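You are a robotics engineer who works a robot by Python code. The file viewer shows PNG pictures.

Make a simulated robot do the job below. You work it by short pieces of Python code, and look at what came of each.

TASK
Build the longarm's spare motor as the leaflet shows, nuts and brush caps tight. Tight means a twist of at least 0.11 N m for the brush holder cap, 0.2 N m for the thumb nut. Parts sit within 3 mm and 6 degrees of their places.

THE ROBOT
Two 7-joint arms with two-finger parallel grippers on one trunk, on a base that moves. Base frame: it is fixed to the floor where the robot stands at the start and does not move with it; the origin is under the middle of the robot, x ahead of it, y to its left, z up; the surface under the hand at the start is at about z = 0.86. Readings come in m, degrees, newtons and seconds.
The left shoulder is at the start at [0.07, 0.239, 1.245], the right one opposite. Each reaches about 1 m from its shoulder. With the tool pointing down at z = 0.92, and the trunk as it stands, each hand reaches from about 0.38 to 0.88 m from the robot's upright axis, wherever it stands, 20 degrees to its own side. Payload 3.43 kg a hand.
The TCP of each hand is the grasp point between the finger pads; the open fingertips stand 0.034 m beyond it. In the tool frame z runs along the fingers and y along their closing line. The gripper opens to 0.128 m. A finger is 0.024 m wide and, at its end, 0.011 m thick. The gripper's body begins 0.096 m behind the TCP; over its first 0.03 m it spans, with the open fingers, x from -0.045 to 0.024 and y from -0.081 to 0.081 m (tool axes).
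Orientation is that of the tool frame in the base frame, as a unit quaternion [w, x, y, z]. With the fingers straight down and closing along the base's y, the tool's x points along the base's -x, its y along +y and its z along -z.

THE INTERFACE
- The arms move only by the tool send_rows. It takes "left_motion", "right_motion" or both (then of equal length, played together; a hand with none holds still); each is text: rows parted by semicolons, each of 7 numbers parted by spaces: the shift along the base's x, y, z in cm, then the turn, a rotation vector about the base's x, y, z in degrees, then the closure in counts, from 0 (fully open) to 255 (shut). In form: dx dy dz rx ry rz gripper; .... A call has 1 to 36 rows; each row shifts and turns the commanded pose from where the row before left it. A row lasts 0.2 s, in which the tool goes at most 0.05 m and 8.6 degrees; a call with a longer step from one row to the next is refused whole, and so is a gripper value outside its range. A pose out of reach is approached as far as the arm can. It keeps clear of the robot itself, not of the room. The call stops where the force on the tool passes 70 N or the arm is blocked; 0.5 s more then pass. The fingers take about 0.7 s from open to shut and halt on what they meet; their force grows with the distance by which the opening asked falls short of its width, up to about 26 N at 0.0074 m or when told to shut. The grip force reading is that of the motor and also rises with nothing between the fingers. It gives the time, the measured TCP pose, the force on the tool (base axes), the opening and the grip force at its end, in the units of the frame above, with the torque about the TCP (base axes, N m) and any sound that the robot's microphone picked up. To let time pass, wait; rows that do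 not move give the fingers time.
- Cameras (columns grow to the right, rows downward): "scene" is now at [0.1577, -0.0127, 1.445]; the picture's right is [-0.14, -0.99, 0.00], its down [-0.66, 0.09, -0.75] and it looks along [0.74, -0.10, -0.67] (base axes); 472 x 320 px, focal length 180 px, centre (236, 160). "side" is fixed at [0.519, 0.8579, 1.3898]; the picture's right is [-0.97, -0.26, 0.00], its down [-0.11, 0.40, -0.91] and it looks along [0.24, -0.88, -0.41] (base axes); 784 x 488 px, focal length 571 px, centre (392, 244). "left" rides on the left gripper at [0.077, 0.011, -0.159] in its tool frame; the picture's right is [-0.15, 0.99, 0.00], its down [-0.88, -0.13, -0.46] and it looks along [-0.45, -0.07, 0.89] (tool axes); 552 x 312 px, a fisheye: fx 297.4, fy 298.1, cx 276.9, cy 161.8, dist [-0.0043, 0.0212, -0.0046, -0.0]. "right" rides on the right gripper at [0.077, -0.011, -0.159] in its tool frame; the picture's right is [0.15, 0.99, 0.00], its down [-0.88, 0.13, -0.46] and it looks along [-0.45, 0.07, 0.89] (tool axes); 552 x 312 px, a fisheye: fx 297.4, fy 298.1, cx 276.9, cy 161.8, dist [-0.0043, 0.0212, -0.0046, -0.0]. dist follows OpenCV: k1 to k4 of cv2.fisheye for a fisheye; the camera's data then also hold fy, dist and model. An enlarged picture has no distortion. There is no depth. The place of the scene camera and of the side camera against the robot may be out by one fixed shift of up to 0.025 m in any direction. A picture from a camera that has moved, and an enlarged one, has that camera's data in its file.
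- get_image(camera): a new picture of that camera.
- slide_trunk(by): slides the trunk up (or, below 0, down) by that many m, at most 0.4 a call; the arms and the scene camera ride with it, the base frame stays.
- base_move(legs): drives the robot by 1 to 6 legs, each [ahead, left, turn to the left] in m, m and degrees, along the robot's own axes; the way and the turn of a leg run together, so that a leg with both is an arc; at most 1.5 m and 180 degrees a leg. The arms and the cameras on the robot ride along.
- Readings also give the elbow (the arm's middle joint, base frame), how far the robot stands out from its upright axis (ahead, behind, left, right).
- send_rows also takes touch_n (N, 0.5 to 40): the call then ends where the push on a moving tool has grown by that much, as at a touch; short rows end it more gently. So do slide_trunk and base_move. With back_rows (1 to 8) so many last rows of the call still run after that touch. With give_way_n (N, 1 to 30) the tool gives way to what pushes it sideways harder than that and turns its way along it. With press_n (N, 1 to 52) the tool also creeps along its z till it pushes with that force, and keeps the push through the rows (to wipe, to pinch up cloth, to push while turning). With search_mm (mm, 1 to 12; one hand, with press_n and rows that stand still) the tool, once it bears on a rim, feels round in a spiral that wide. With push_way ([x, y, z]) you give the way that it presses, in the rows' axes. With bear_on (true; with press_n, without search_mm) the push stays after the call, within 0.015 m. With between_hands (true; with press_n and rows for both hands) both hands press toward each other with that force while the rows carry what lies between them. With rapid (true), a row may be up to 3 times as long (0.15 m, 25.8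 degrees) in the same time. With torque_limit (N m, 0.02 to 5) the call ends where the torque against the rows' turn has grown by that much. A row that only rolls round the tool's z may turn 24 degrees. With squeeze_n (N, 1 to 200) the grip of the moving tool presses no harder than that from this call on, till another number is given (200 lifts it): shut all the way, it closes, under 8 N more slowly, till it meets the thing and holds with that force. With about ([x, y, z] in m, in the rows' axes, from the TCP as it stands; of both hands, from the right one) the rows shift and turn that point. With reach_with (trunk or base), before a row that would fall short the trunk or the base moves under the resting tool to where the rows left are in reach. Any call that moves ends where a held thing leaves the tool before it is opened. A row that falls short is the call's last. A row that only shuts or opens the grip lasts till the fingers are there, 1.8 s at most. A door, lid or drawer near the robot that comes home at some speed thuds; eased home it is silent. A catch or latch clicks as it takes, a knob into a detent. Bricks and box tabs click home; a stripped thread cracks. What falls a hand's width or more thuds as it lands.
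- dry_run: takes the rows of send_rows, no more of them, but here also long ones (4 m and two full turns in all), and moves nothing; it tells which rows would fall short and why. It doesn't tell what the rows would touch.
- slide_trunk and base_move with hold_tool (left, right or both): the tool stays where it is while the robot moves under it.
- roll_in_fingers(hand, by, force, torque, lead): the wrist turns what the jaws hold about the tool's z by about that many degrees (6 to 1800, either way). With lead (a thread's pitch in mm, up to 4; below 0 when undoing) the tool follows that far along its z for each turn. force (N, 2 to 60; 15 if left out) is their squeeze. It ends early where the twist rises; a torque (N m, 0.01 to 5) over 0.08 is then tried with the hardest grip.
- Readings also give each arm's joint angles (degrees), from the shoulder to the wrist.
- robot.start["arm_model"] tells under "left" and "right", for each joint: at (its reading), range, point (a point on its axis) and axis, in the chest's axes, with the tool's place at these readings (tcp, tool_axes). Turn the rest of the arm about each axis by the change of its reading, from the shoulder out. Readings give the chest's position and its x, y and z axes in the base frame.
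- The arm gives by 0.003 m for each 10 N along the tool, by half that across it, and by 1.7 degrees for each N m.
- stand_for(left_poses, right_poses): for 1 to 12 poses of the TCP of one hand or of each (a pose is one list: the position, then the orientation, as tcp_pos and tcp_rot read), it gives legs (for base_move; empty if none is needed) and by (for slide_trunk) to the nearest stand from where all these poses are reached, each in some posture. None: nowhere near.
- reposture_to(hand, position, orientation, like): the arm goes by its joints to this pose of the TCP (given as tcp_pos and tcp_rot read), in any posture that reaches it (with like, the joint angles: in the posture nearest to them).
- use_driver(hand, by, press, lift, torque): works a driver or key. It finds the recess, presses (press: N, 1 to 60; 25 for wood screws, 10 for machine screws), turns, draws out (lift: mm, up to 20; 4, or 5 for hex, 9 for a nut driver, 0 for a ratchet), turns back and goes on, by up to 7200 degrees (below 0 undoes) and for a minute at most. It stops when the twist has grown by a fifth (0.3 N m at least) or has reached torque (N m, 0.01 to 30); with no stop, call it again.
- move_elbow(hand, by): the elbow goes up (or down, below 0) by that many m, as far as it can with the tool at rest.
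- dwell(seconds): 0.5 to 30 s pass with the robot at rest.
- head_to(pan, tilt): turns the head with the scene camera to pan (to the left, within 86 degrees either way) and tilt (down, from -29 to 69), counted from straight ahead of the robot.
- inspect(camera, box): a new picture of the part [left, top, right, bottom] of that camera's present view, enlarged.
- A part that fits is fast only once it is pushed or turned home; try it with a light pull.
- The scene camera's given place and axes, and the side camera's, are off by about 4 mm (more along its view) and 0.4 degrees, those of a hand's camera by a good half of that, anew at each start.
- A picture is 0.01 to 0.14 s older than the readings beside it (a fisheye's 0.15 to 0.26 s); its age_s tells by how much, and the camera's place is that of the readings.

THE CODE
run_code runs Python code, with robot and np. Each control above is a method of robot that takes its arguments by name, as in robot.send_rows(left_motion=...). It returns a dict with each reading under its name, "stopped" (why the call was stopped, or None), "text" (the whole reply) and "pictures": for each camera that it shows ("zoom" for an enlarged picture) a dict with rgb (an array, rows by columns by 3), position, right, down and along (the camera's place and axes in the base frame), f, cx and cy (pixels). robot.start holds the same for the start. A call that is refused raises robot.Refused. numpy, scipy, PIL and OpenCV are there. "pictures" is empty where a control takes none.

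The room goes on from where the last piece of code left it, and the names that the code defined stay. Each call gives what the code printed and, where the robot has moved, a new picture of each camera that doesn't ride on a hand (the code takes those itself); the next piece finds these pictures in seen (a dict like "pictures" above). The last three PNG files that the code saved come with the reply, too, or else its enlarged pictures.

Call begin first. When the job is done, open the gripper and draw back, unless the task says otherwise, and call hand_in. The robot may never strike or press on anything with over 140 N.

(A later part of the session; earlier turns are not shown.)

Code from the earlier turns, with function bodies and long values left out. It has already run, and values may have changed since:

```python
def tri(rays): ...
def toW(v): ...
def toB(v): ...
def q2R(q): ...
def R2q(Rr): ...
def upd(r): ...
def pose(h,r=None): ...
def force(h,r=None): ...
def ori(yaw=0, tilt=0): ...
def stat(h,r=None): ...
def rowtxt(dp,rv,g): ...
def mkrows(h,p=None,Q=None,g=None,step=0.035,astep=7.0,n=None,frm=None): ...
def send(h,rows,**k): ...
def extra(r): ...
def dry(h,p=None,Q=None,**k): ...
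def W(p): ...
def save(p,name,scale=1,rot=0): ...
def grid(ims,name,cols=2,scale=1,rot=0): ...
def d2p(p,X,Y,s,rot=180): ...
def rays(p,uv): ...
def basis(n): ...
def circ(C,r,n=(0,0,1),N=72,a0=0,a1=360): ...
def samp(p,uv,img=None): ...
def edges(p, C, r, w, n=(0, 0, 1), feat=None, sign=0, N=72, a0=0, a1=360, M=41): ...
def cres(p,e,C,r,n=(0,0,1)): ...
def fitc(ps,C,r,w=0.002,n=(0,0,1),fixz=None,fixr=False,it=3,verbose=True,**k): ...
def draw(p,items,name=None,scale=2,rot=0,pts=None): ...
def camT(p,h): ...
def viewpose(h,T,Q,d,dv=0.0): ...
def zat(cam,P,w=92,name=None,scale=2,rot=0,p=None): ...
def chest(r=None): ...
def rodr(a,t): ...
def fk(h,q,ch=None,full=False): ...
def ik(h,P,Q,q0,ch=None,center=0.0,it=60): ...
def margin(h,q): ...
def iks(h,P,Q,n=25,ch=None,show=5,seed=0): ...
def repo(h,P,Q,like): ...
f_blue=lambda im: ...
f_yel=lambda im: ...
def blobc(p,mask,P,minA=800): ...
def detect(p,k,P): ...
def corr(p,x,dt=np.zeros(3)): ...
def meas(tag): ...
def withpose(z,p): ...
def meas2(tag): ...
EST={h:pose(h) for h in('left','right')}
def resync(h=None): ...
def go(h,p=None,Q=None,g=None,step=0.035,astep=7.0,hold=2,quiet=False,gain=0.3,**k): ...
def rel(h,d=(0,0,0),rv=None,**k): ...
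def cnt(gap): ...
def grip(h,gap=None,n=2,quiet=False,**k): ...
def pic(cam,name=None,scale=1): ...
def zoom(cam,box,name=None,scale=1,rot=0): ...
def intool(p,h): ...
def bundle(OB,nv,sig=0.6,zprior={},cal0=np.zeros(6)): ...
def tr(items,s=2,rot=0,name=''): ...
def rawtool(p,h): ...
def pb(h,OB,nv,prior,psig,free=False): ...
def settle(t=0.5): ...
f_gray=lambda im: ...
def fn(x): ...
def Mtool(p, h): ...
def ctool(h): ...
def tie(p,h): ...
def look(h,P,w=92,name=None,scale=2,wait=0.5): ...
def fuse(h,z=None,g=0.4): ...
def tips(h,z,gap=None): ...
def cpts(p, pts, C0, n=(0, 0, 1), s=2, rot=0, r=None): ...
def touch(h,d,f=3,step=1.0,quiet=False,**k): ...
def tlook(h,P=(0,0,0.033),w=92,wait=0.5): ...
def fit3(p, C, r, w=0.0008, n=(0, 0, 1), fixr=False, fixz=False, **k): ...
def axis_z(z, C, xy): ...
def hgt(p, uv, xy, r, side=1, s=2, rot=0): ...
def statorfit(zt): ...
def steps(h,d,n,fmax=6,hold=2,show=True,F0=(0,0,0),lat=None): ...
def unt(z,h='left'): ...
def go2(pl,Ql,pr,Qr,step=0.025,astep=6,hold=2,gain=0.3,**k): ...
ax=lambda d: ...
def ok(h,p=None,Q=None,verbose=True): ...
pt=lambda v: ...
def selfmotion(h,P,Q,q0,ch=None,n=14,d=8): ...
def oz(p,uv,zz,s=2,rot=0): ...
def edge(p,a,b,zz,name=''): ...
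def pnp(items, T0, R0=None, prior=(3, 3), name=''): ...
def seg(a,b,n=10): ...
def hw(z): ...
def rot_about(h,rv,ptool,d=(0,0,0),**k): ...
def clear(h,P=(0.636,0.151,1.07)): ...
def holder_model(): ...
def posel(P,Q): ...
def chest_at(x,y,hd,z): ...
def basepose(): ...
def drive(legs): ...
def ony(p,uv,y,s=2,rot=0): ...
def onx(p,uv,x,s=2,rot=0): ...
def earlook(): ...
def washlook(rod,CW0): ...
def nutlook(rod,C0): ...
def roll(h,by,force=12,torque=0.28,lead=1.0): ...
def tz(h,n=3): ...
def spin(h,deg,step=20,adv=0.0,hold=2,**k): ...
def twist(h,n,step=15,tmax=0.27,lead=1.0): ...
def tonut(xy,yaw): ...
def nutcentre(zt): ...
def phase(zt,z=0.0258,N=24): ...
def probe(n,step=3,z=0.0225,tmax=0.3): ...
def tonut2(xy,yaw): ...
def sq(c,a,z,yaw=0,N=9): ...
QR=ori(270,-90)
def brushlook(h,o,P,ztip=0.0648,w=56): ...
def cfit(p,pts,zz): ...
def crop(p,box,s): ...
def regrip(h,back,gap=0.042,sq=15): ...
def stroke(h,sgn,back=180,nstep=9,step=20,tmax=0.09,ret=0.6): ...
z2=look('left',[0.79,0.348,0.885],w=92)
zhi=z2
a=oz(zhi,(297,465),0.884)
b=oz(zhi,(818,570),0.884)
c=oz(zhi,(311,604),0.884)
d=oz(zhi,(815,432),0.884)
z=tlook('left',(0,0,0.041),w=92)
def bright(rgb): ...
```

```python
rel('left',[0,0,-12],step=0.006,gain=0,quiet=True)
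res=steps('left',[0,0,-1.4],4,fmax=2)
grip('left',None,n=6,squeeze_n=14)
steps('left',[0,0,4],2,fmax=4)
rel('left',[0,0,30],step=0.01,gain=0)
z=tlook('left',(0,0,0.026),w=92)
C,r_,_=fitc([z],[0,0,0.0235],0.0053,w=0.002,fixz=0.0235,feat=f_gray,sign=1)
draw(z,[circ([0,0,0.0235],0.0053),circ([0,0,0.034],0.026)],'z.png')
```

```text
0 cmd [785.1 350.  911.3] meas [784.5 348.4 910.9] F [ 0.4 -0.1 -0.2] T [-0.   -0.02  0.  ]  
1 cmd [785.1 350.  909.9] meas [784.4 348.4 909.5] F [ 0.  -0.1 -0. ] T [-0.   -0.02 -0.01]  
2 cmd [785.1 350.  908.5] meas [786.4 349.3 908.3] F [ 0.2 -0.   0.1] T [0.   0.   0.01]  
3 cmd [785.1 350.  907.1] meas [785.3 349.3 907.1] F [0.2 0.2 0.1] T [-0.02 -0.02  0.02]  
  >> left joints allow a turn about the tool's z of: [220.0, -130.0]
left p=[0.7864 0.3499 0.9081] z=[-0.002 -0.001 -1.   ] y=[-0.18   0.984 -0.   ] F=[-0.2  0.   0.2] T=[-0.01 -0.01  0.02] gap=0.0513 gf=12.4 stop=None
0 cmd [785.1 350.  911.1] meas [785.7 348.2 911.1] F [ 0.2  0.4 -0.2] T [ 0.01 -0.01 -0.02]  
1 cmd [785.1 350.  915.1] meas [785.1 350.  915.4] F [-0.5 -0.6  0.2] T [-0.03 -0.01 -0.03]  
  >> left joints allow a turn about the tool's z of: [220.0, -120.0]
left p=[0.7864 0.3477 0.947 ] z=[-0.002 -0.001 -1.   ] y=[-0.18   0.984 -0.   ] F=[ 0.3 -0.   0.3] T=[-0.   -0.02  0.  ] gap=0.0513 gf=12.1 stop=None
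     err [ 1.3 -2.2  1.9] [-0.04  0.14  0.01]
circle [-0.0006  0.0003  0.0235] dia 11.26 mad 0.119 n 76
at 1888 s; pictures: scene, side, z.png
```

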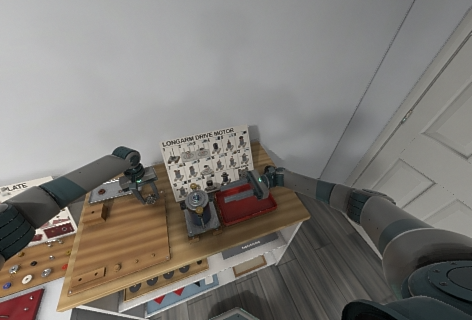

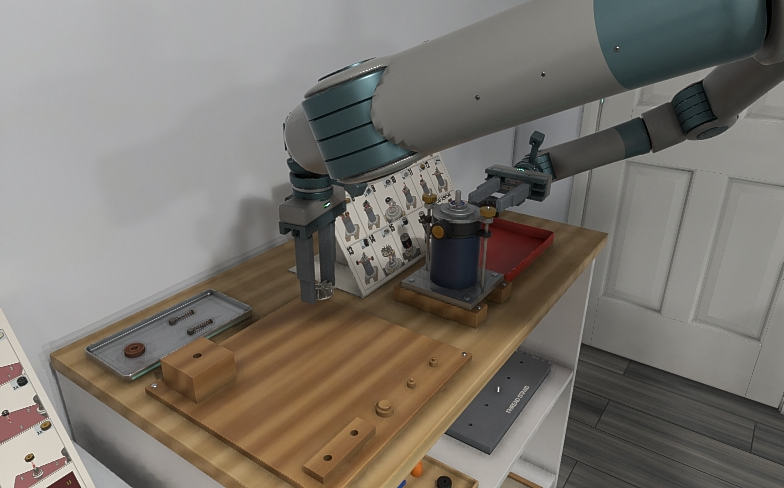

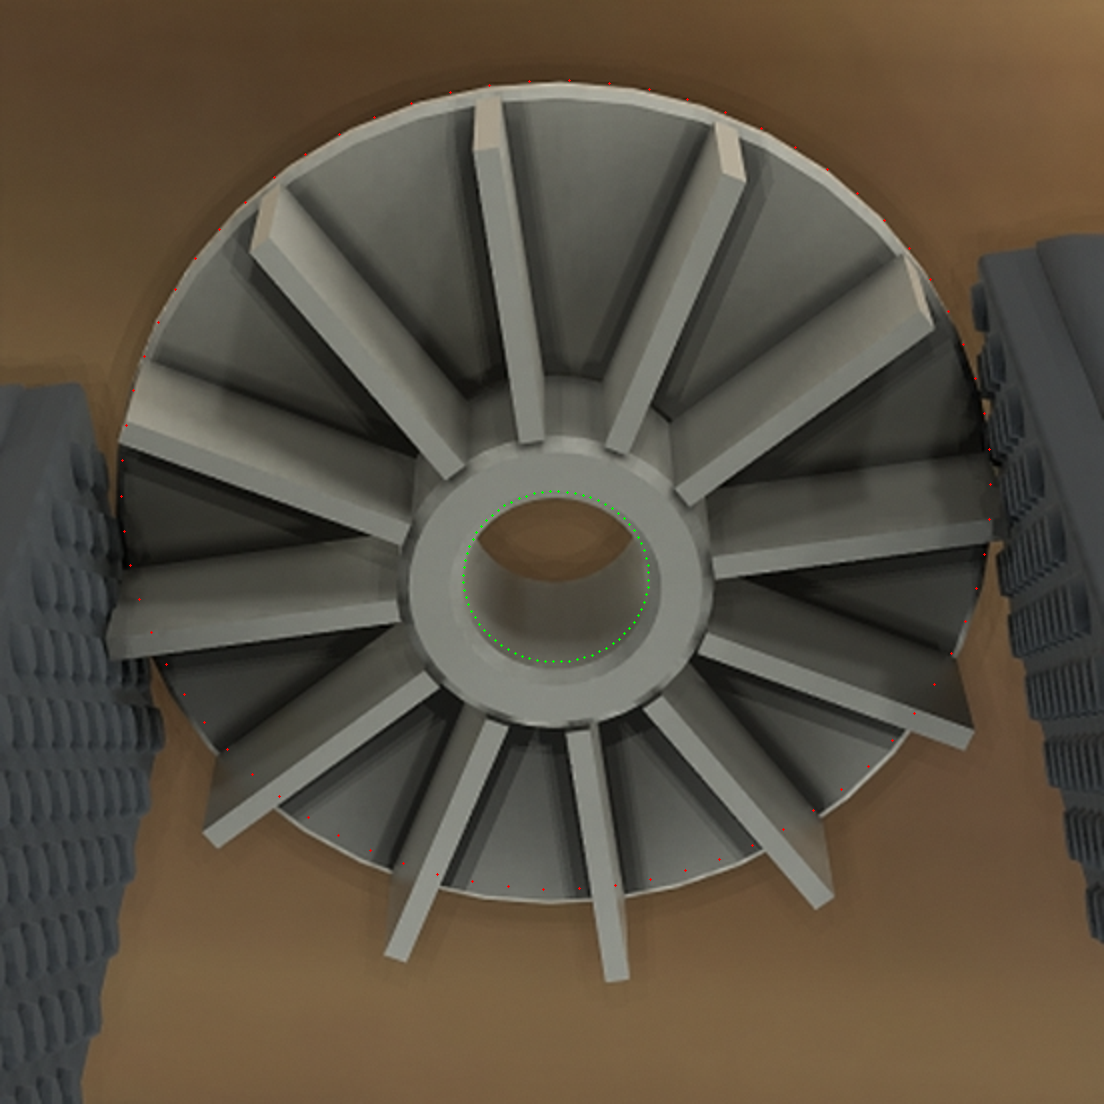

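```python
go('right',[0.636,-0.005,1.0165],QR,g=cnt(0.10),quiet=True)
for P,Q in [([0.77,0.35,1.15],ori(5)),([0.66,0.25,1.16],ori(0)),([0.636,0.151,1.15],ori(0))]:
    if not ok('left',P,Q): print('no',P); break
    go('left',P,Q,quiet=True)
go('left',[0.6358,0.151,1.114],ori(0),step=0.01)
z=tlook('left',(0,0,0.035),w=70)
z2=look('right',[0.636,0.151,1.068],w=92)
draw(z,[circ([0,0,0.044],0.005)],'z.png');save(z2,'z2.png',2)
```

```text
>> left joints allow a turn about the tool's z of: [250.0, -90.0]
left p=[0.6346 0.1497 1.1138] z=[ 0.  0. -1.] y=[0.001 1.    0.   ] F=[ 0.4 -0.2 -0.4] T=[ 0.01  0.   -0.02] gap=0.0513 gf=12.8 stop=None
     err [-1.2 -1.3 -0.2] [ 0.    0.   -0.04]
at 1896 s; pictures: scene, side, z.png, z2.png
```

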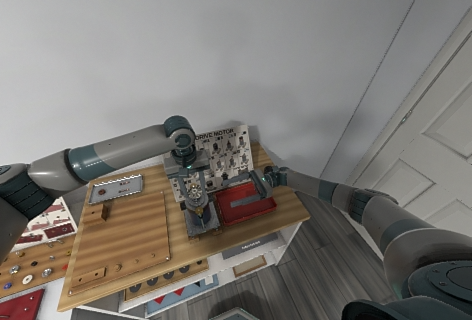

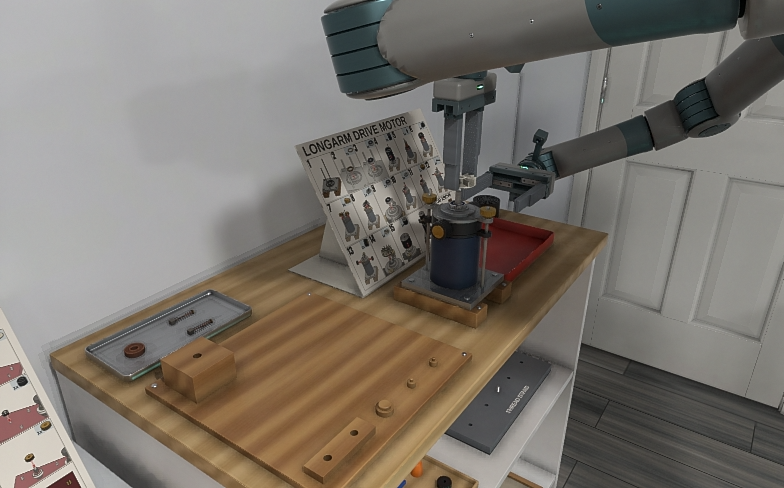

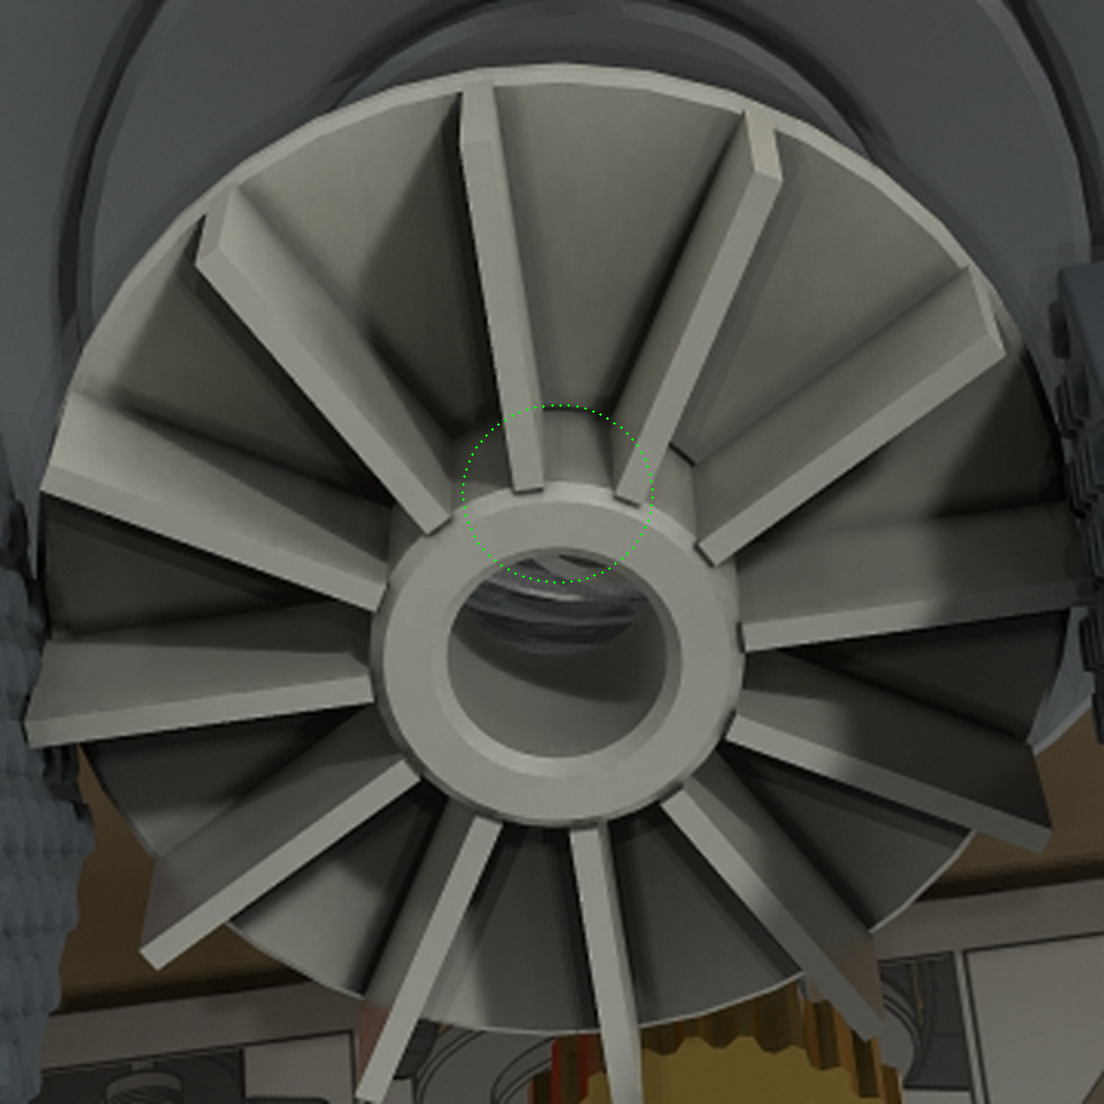

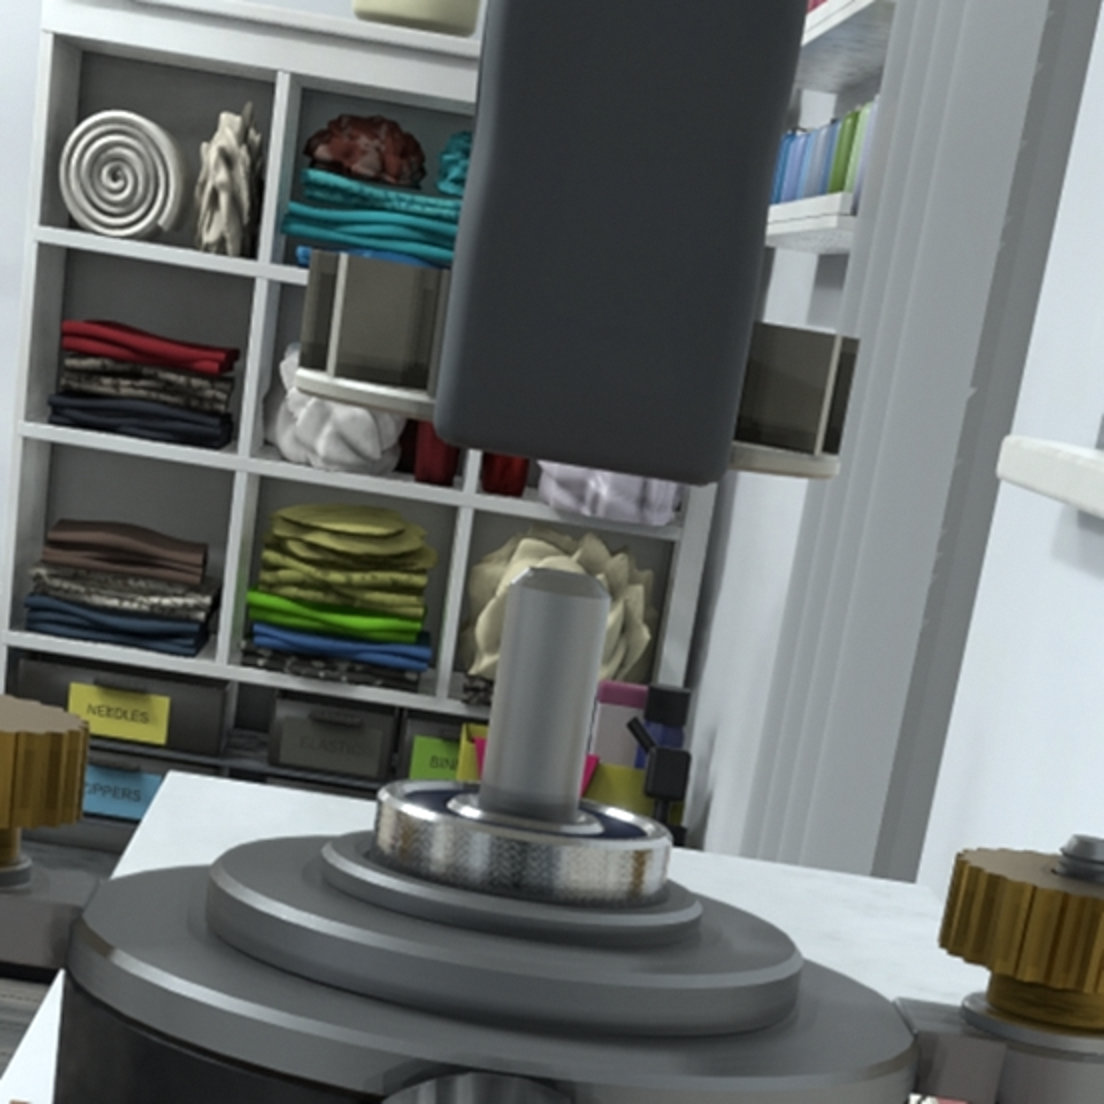

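```python
rel('left',[1.0,0,-6],step=0.004,gain=0)
z=tlook('left',(0,0,0.05),w=130)
z2=look('right',[0.636,0.151,1.068],w=70)
zt=EST['left'][0][2]
draw(z,[circ([0,0,zt-1.037],0.030,N=120),circ([0,0,zt-1.032],0.045,N=120)],'z.png');save(z2,'z2.png',2)
print(EST['left'][0])
```

```text
>> left joints allow a turn about the tool's z of: [250.0, -100.0]
left p=[0.635  0.1494 1.1091] z=[-0.002 -0.    -1.   ] y=[ 0.001  1.    -0.   ] F=[ 0.1 -0.1 -0.4] T=[0.02 0.03 0.01] gap=0.0513 gf=12.3 stop=None
     err [-1.4 -1.2  1.2] [-0.02  0.11 -0.03]
[0.6364 0.1506 1.1079]
at 1898 s; pictures: scene, side, z.png, z2.png
```

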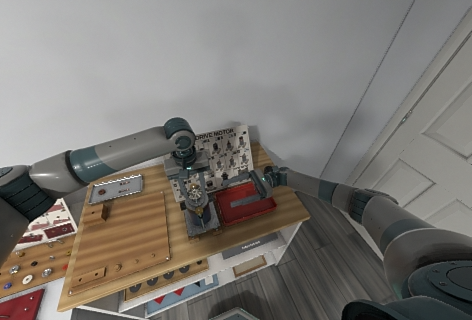

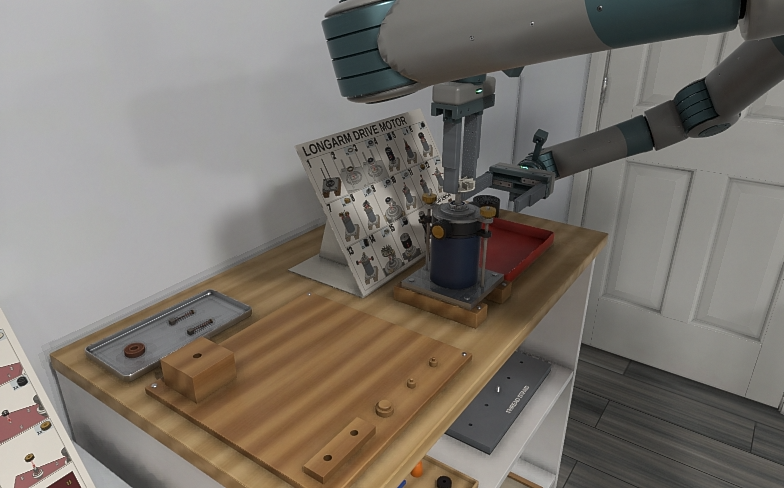

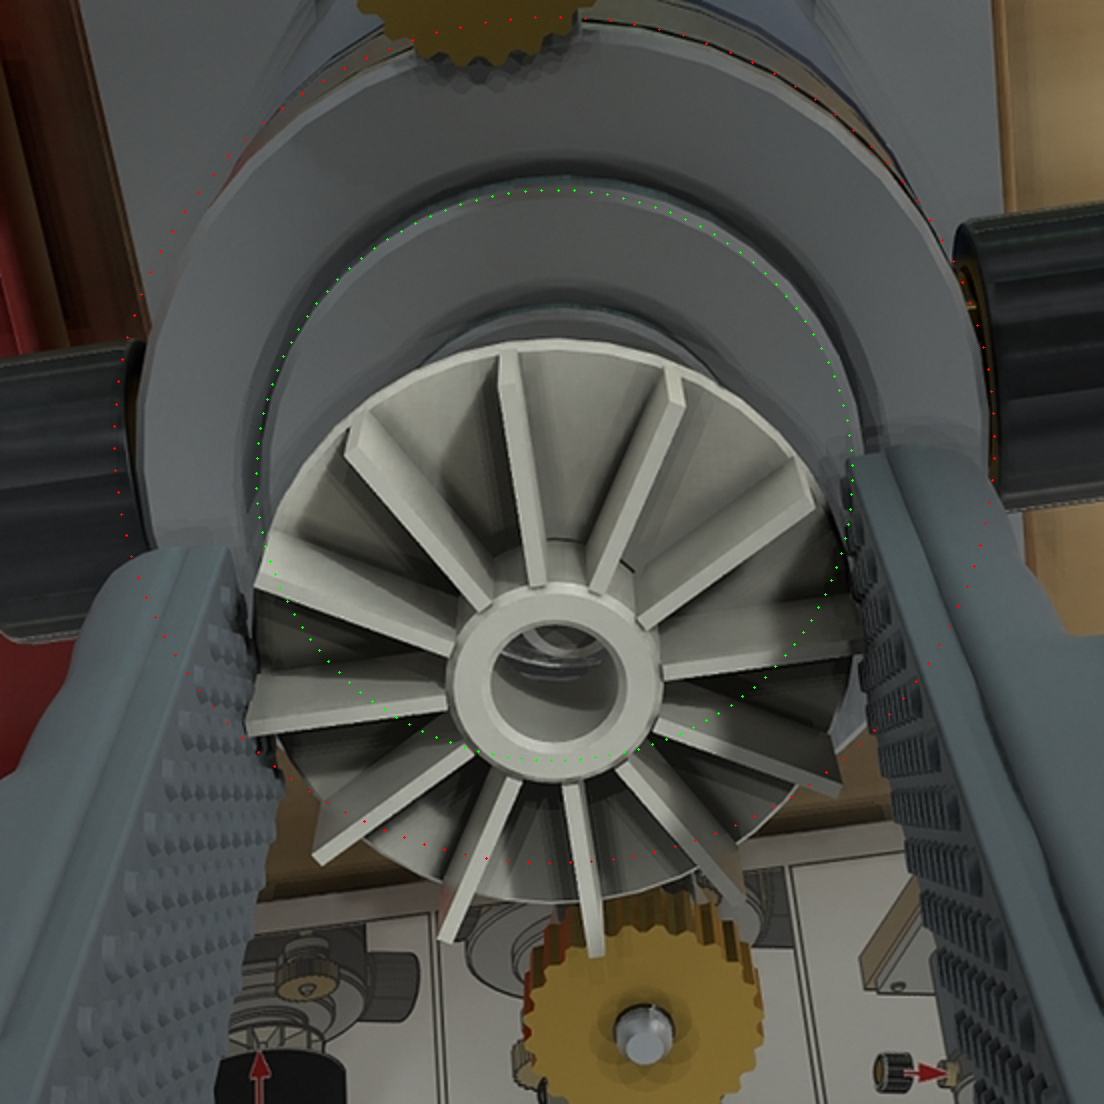

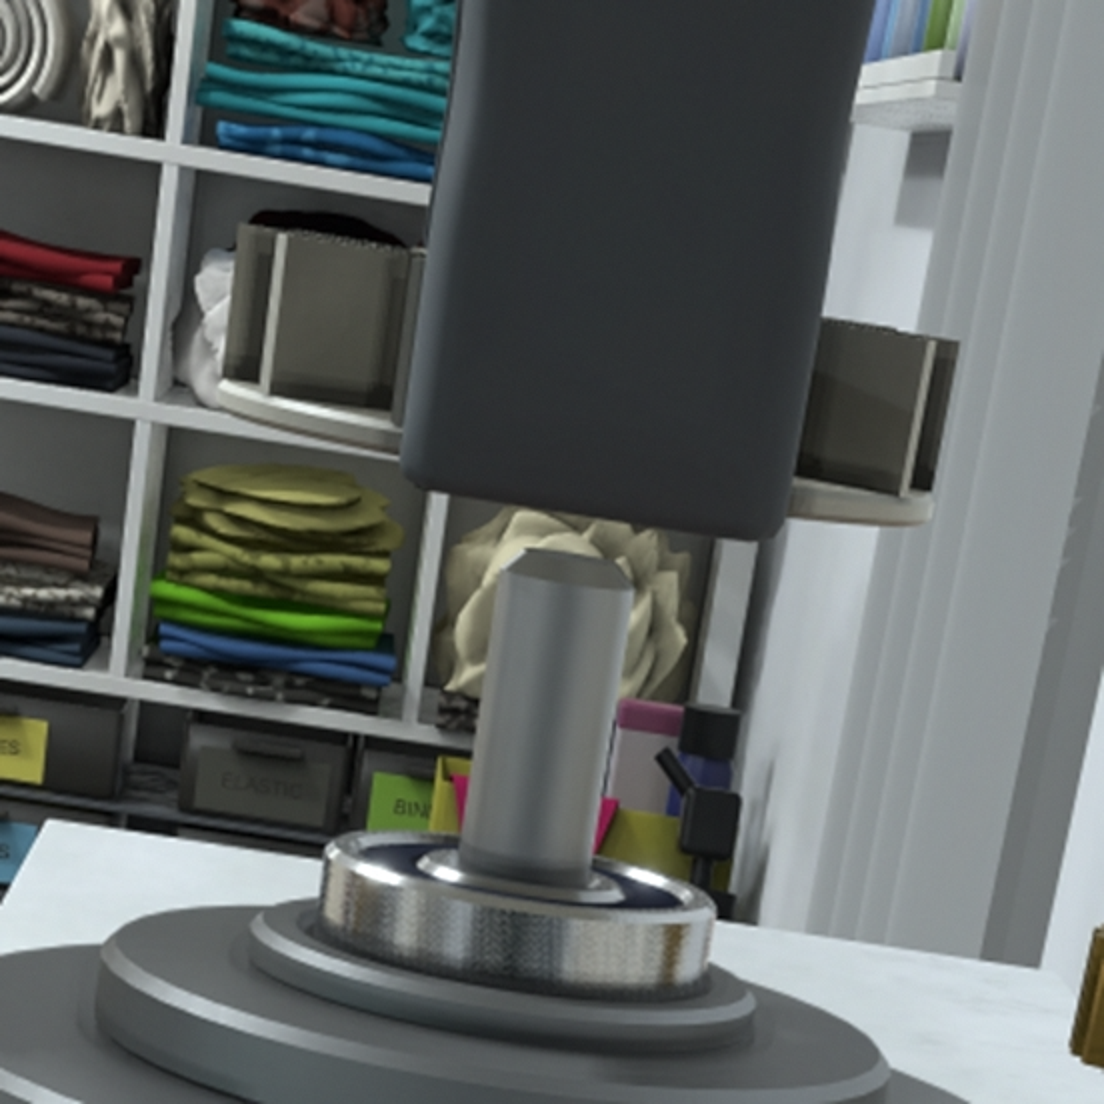

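```python
rel('left',[0.4,0.5,-1],gain=0,quiet=True)
res=steps('left',[0,0,-1.5],12,fmax=3.5)
z=tlook('left',(0,0,0.04),w=110)
z2=look('right',[0.636,0.151,1.06],w=70)
grid([z,z2],'z.png')
```

```text
left p=[0.6344 0.149  1.108 ] z=[ 0.    -0.002 -1.   ] y=[ 0.001  1.    -0.002] F=[-0.   0.4 -0.4] T=[-0.   -0.02  0.  ] gap=0.0513 gf=12.9 stop=None
     err [-2.4 -2.1  1.1] [-0.11 -0.02 -0.03]
0 cmd [ 636.8  151.1 1105.4] meas [ 635.9  150.1 1106.2] F [ 0.1 -0.1 -0.5] T [-0.01  0.02 -0.03]  
1 cmd [ 636.8  151.1 1103.9] meas [ 634.8  150.1 1104.7] F [-0.1  0.2 -0.5] T [0.01 0.01 0.  ]  
2 cmd [ 636.8  151.1 1102.4] meas [ 636.  151. 1103.] F [ 0.1 -0.2 -0.4] T [-0.   -0.02 -0.01]  
3 cmd [ 636.8  151.1 1100.9] meas [ 635.5  150.5 1102.4] F [0.3 0.3 0.3] T [-0.01 -0.    0.01]  
4 cmd [ 636.8  151.1 1099.4] meas [ 635.9  151.4 1101.2] F [0.3 0.1 0.5] T [0.02 0.04 0.03]  
5 cmd [ 636.8  151.1 1097.9] meas [ 637.2  150.4 1100.4] F [0.4 0.2 0.1] T [ 0.02 -0.    0.01]  
6 cmd [ 636.8  151.1 1096.4] meas [ 636.6  151.5 1096.3] F [ 0.1 -0.7 -0.1] T [ 0.01 -0.04  0.01]  
7 cmd [ 636.8  151.1 1094.9] meas [ 636.5  152.1 1095.2] F [ 0.3 -0.2  0.1] T [-0.05 -0.01  0.  ]  
8 cmd [ 636.8  151.1 1093.4] meas [ 636.6  152.6 1094.8] F [-0.1  0.2 -0.2] T [ 0.01 -0.01 -0.01]  
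9 cmd [ 636.8  151.1 1091.9] meas [ 636.5  150.5 1092.9] F [ 0.  -0.1 -0.5] T [ 0.05  0.01 -0.03]  
10 cmd [ 636.8  151.1 1090.4] meas [ 637.2  150.1 1090.9] F [ 0.2 -0.3 -0. ] T [-0.01 -0.01  0.06]  
11 cmd [ 636.8  151.1 1088.9] meas [ 636.3  150.  1089.9] F [ 0.1 -0.2 -0.5] T [-0.03 -0.02  0.02]
at 1908 s; pictures: scene, side, z.png
```

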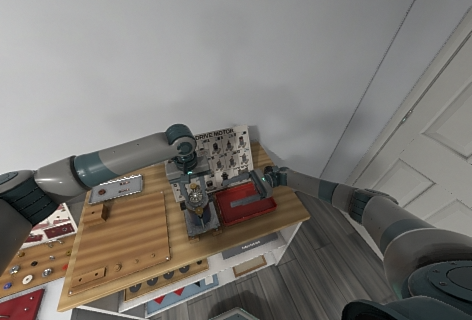

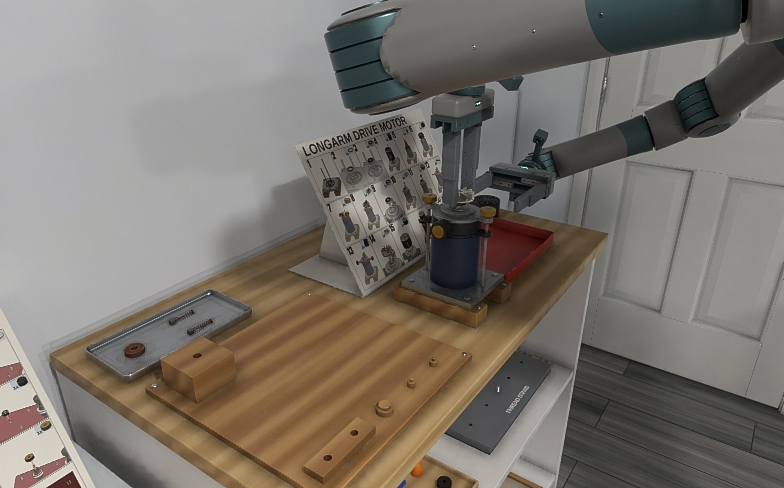

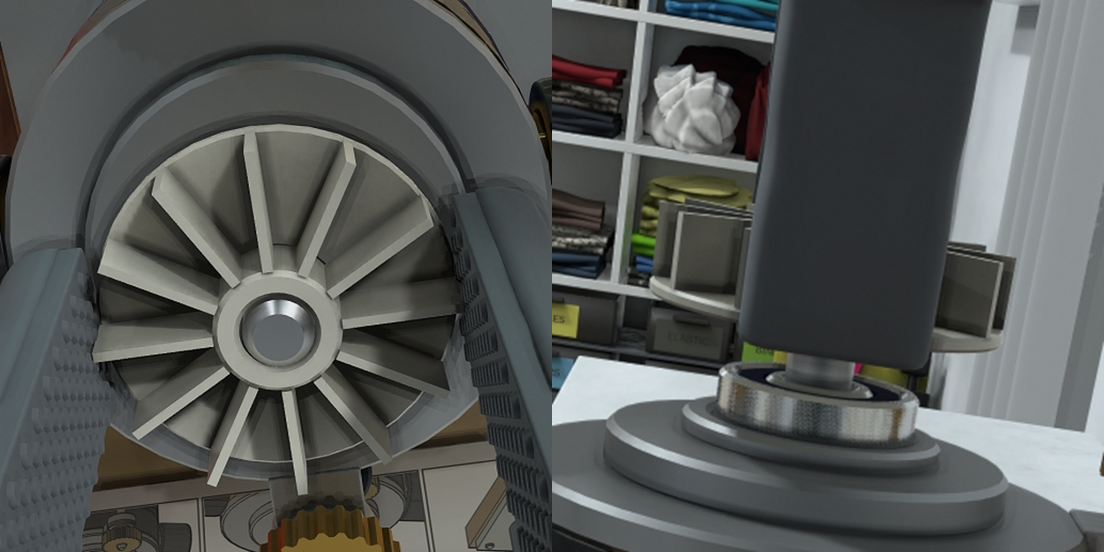

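```python
res=steps('left',[0,0,-1.2],12,fmax=4.0)
z=tlook('left',(0,0,0.035),w=110)
z2=look('right',[0.636,0.151,1.055],w=70)
grid([z,z2],'z.png')
```

```text
0 cmd [ 636.8  151.1 1087.7] meas [ 635.8  149.7 1086.6] F [0.1 0.3 0.2] T [ 0.06  0.02 -0.02]  
1 cmd [ 636.8  151.1 1086.5] meas [ 635.8  150.3 1086.9] F [0.3 0.5 0.4] T [ 0.02  0.04 -0.02]  
2 cmd [ 636.8  151.1 1085.3] meas [ 636.4  151.2 1086.7] F [-0.1 -0.3 -0.1] T [ 0.   -0.01  0.  ]  
3 cmd [ 636.8  151.1 1084.1] meas [ 636.3  151.1 1086.7] F [0.3 0.6 0. ] T [ 0.01 -0.03  0.01]  
4 cmd [ 636.8  151.1 1082.9] meas [ 635.   149.6 1084.5] F [0.3 0.4 0.3] T [ 0.02 -0.02 -0.03]  
5 cmd [ 636.8  151.1 1081.7] meas [ 635.1  151.  1081.5] F [-0.  -0.5  0.8] T [0.02 0.02 0.02]  
6 cmd [ 636.8  151.1 1080.5] meas [ 635.4  151.1 1081.4] F [-0.1  0.1  4.3] T [ 0.07 -0.02  0.01]
at 1914 s; pictures: scene, side, z.png
```

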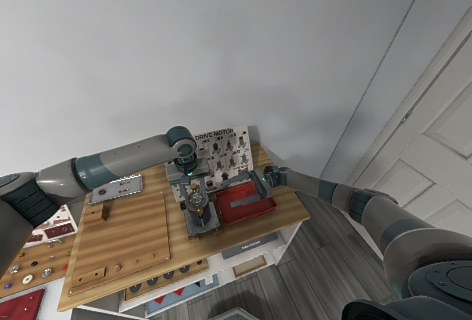

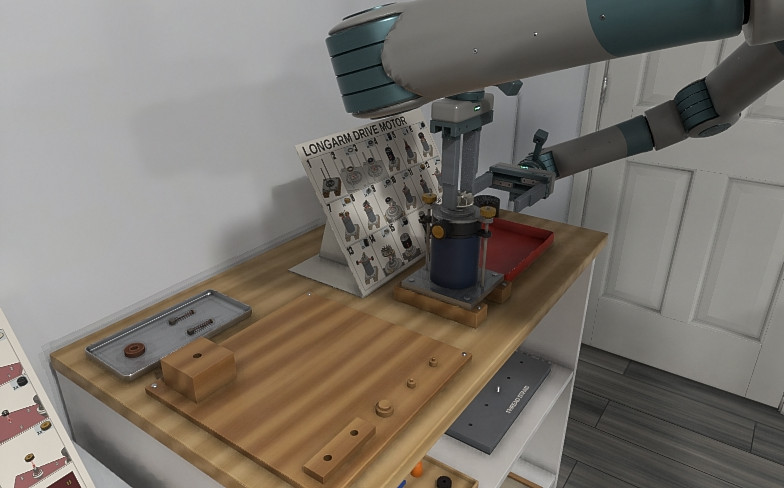

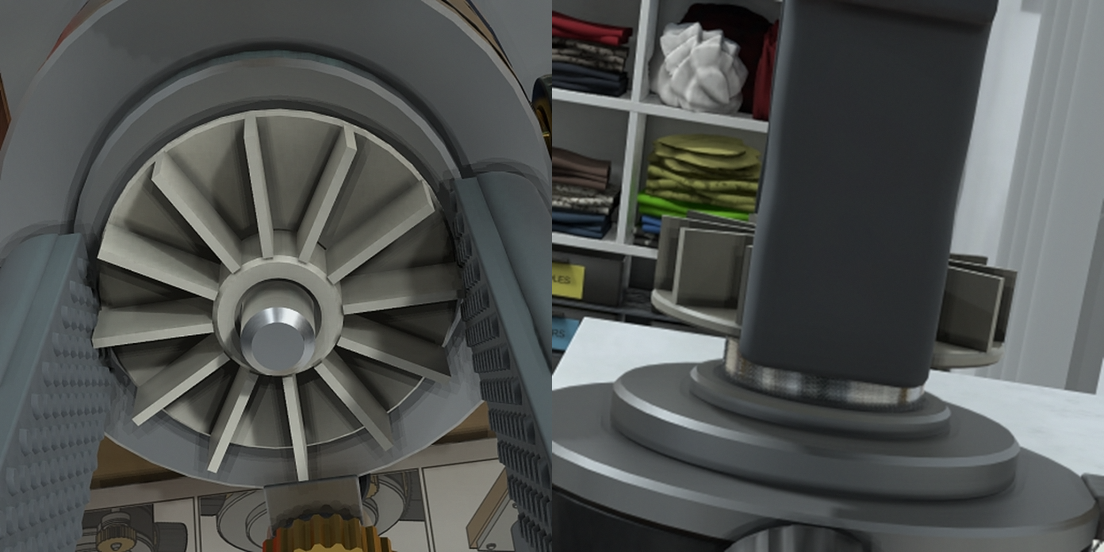

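```python
res=steps('left',[0,0,-0.7],3,fmax=9.0)
rel('left',[0,0,(1.0812-EST['left'][0][2])*1000],gain=0,quiet=True)
grip('left',0.066,n=5)
rel('left',[0,0,45],step=0.01,gain=0)
z=tlook('left',(0,0,0.075),w=92)
z2=look('right',[0.636,0.151,1.052],w=70)
save(z,'z.png',2);save(z2,'z2.png',2)
```

```text
0 cmd [ 636.8  151.1 1079.8] meas [ 635.6  151.1 1081.4] F [-1.  -0.1  4.4] T [ 0.04 -0.01  0.01]  
1 cmd [ 636.8  151.1 1079.1] meas [ 635.5  151.  1081.4] F [-0.8  2.   6.9] T [0.08 0.01 0.  ]  
2 cmd [ 636.8  151.1 1078.4] meas [ 635.5  151.  1081.4] F [-0.9  2.   8.7] T [ 0.16 -0.04 -0.03]  
  >> left joints allow a turn about the tool's z of: [250.0, -100.0]
left p=[0.6355 0.151  1.0818] z=[ 0.  0. -1.] y=[-0.001  1.     0.   ] F=[0.1 0.  0.4] T=[0.01 0.   0.01] gap=0.0663 gf=0.1 stop=None
  >> left joints allow a turn about the tool's z of: [250.0, -90.0]
left p=[0.6357 0.1503 1.1283] z=[ 0.  0. -1.] y=[-0.001  1.     0.   ] F=[-0.  -0.1  0.5] T=[-0.01  0.05 -0.01] gap=0.0663 gf=0.1 stop=None
     err [-1.1 -0.8  2.1] [0.   0.   0.09]
at 1921 s; pictures: scene, side, z.png, z2.png
```

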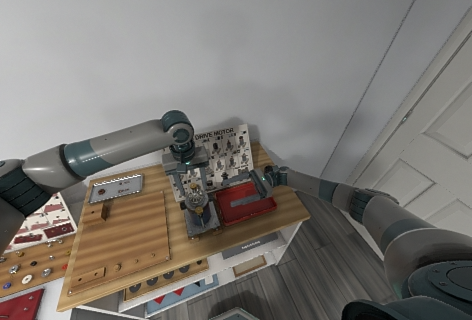

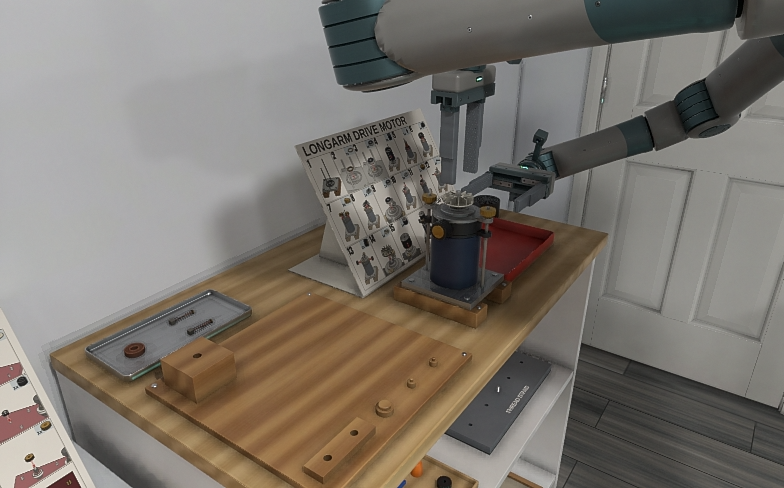

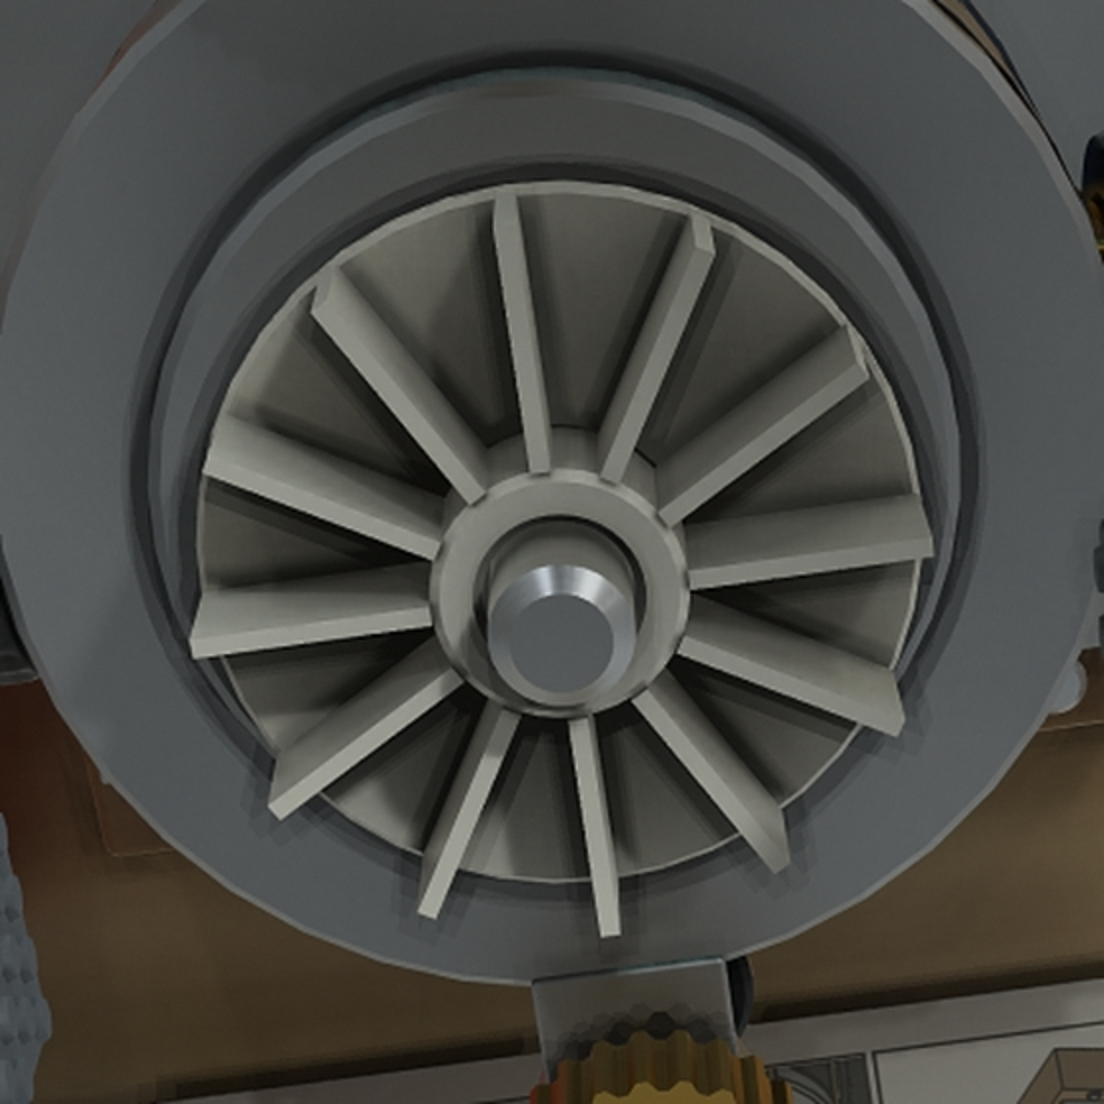

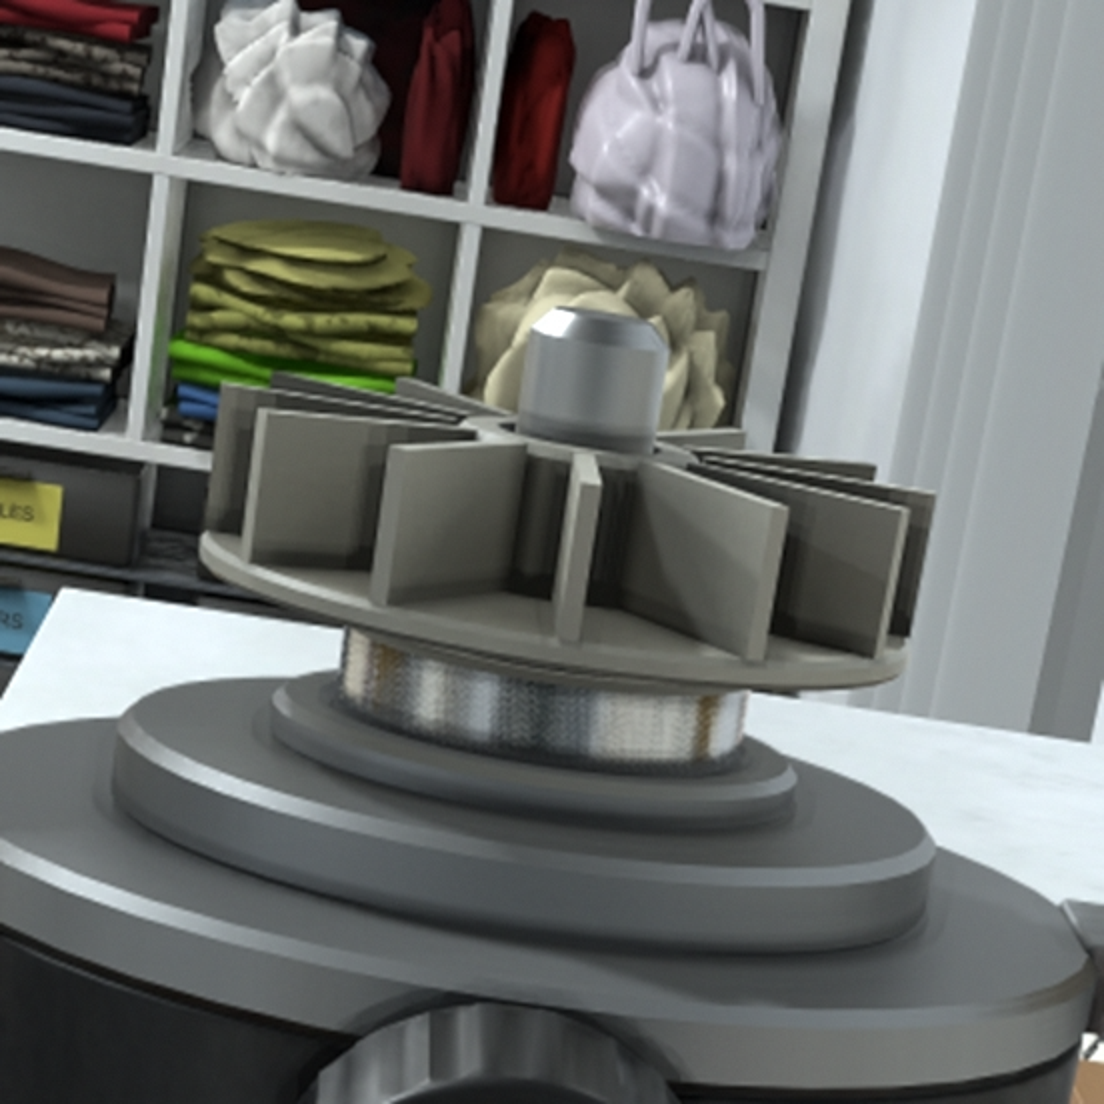

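```python
print(ok('right',[0.636,-0.005,0.972],QR))
go('right',[0.636,-0.005,0.972],QR,quiet=True)
z2=look('right',[0.636,0.151,1.050],w=70); save(z2,'z2.png',2)
go('right',[0.636,-0.03,1.03],QR,quiet=True)
# leaflet close-up with the left camera
print(ok('left',[0.60,0.06,1.17],ori(0,15)))
go('left',[0.62,0.12,1.17],ori(0,0),g=0,quiet=True)
p=pic('left','l.png',2)
```

```text
True
True
at 1924 s; pictures: scene, side, z2.png, l.png
```

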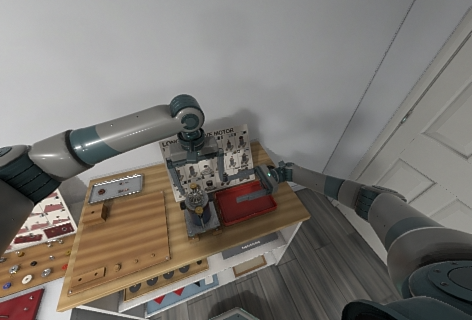

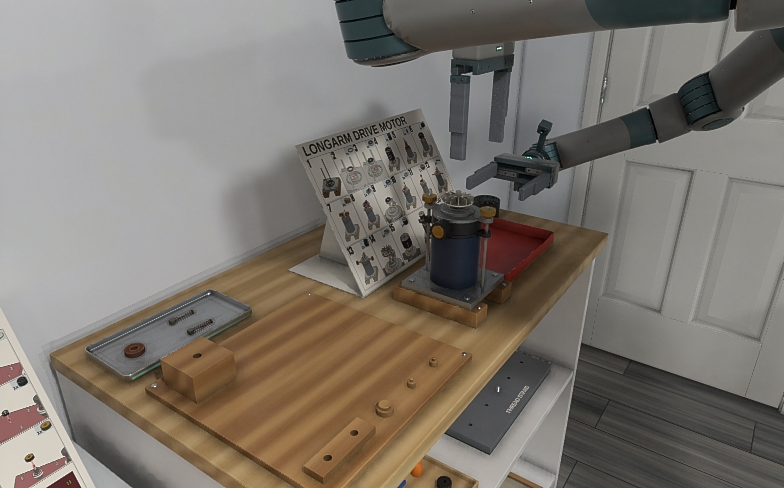

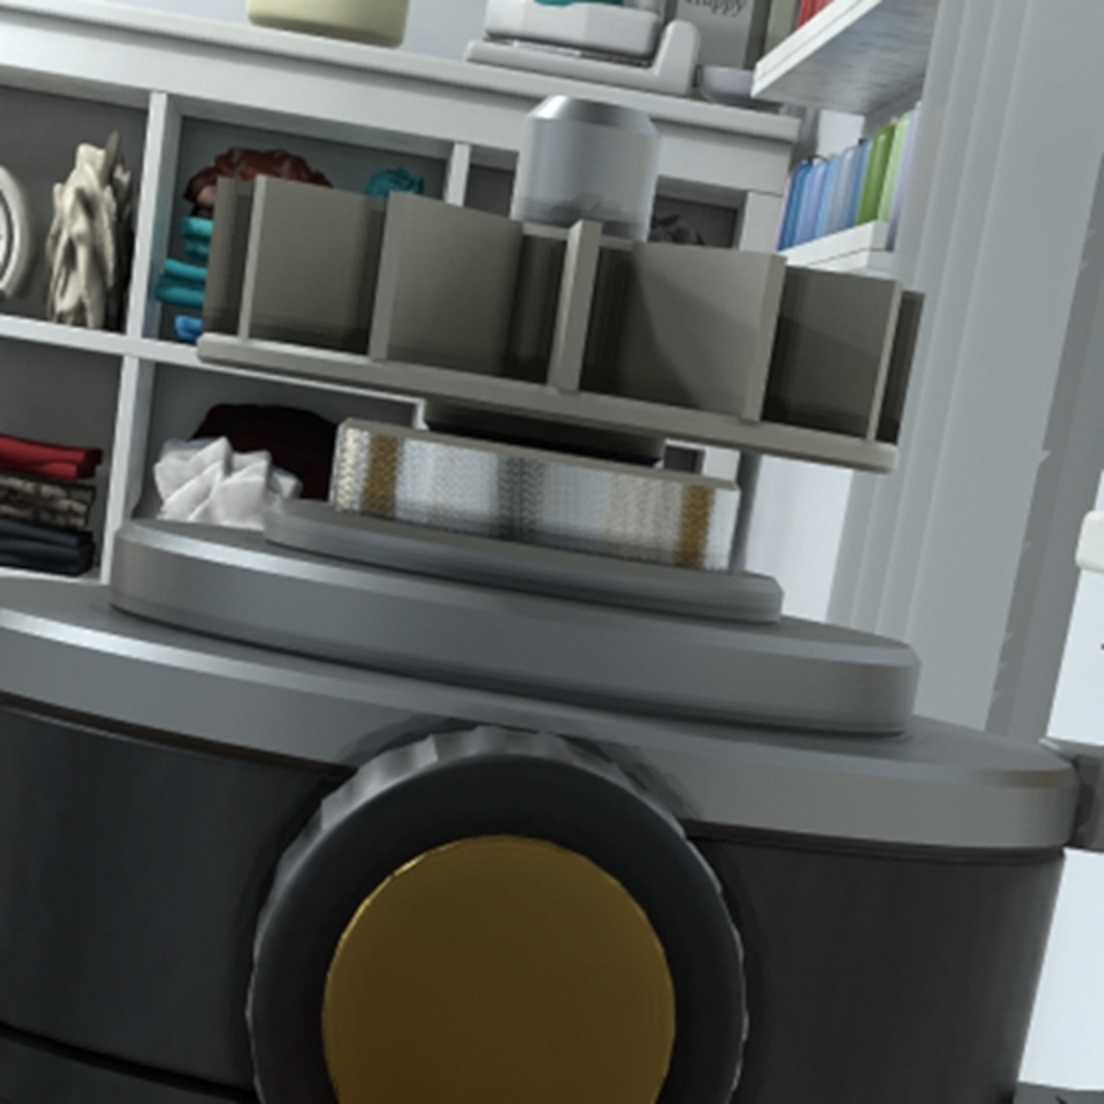

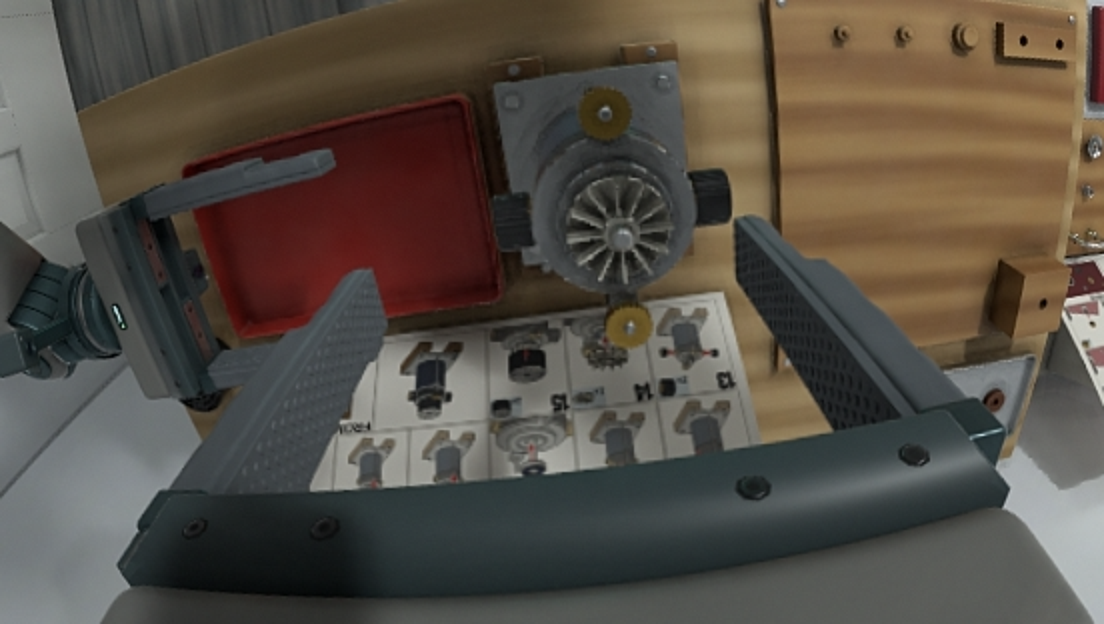

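```python
a=zoom('left',[235,150,295,210],'a.png',2,rot=180)
b=zoom('left',[185,160,245,220],'b.png',2,rot=180)
```

```text
at 1924 s; pictures: a.png, b.png
```

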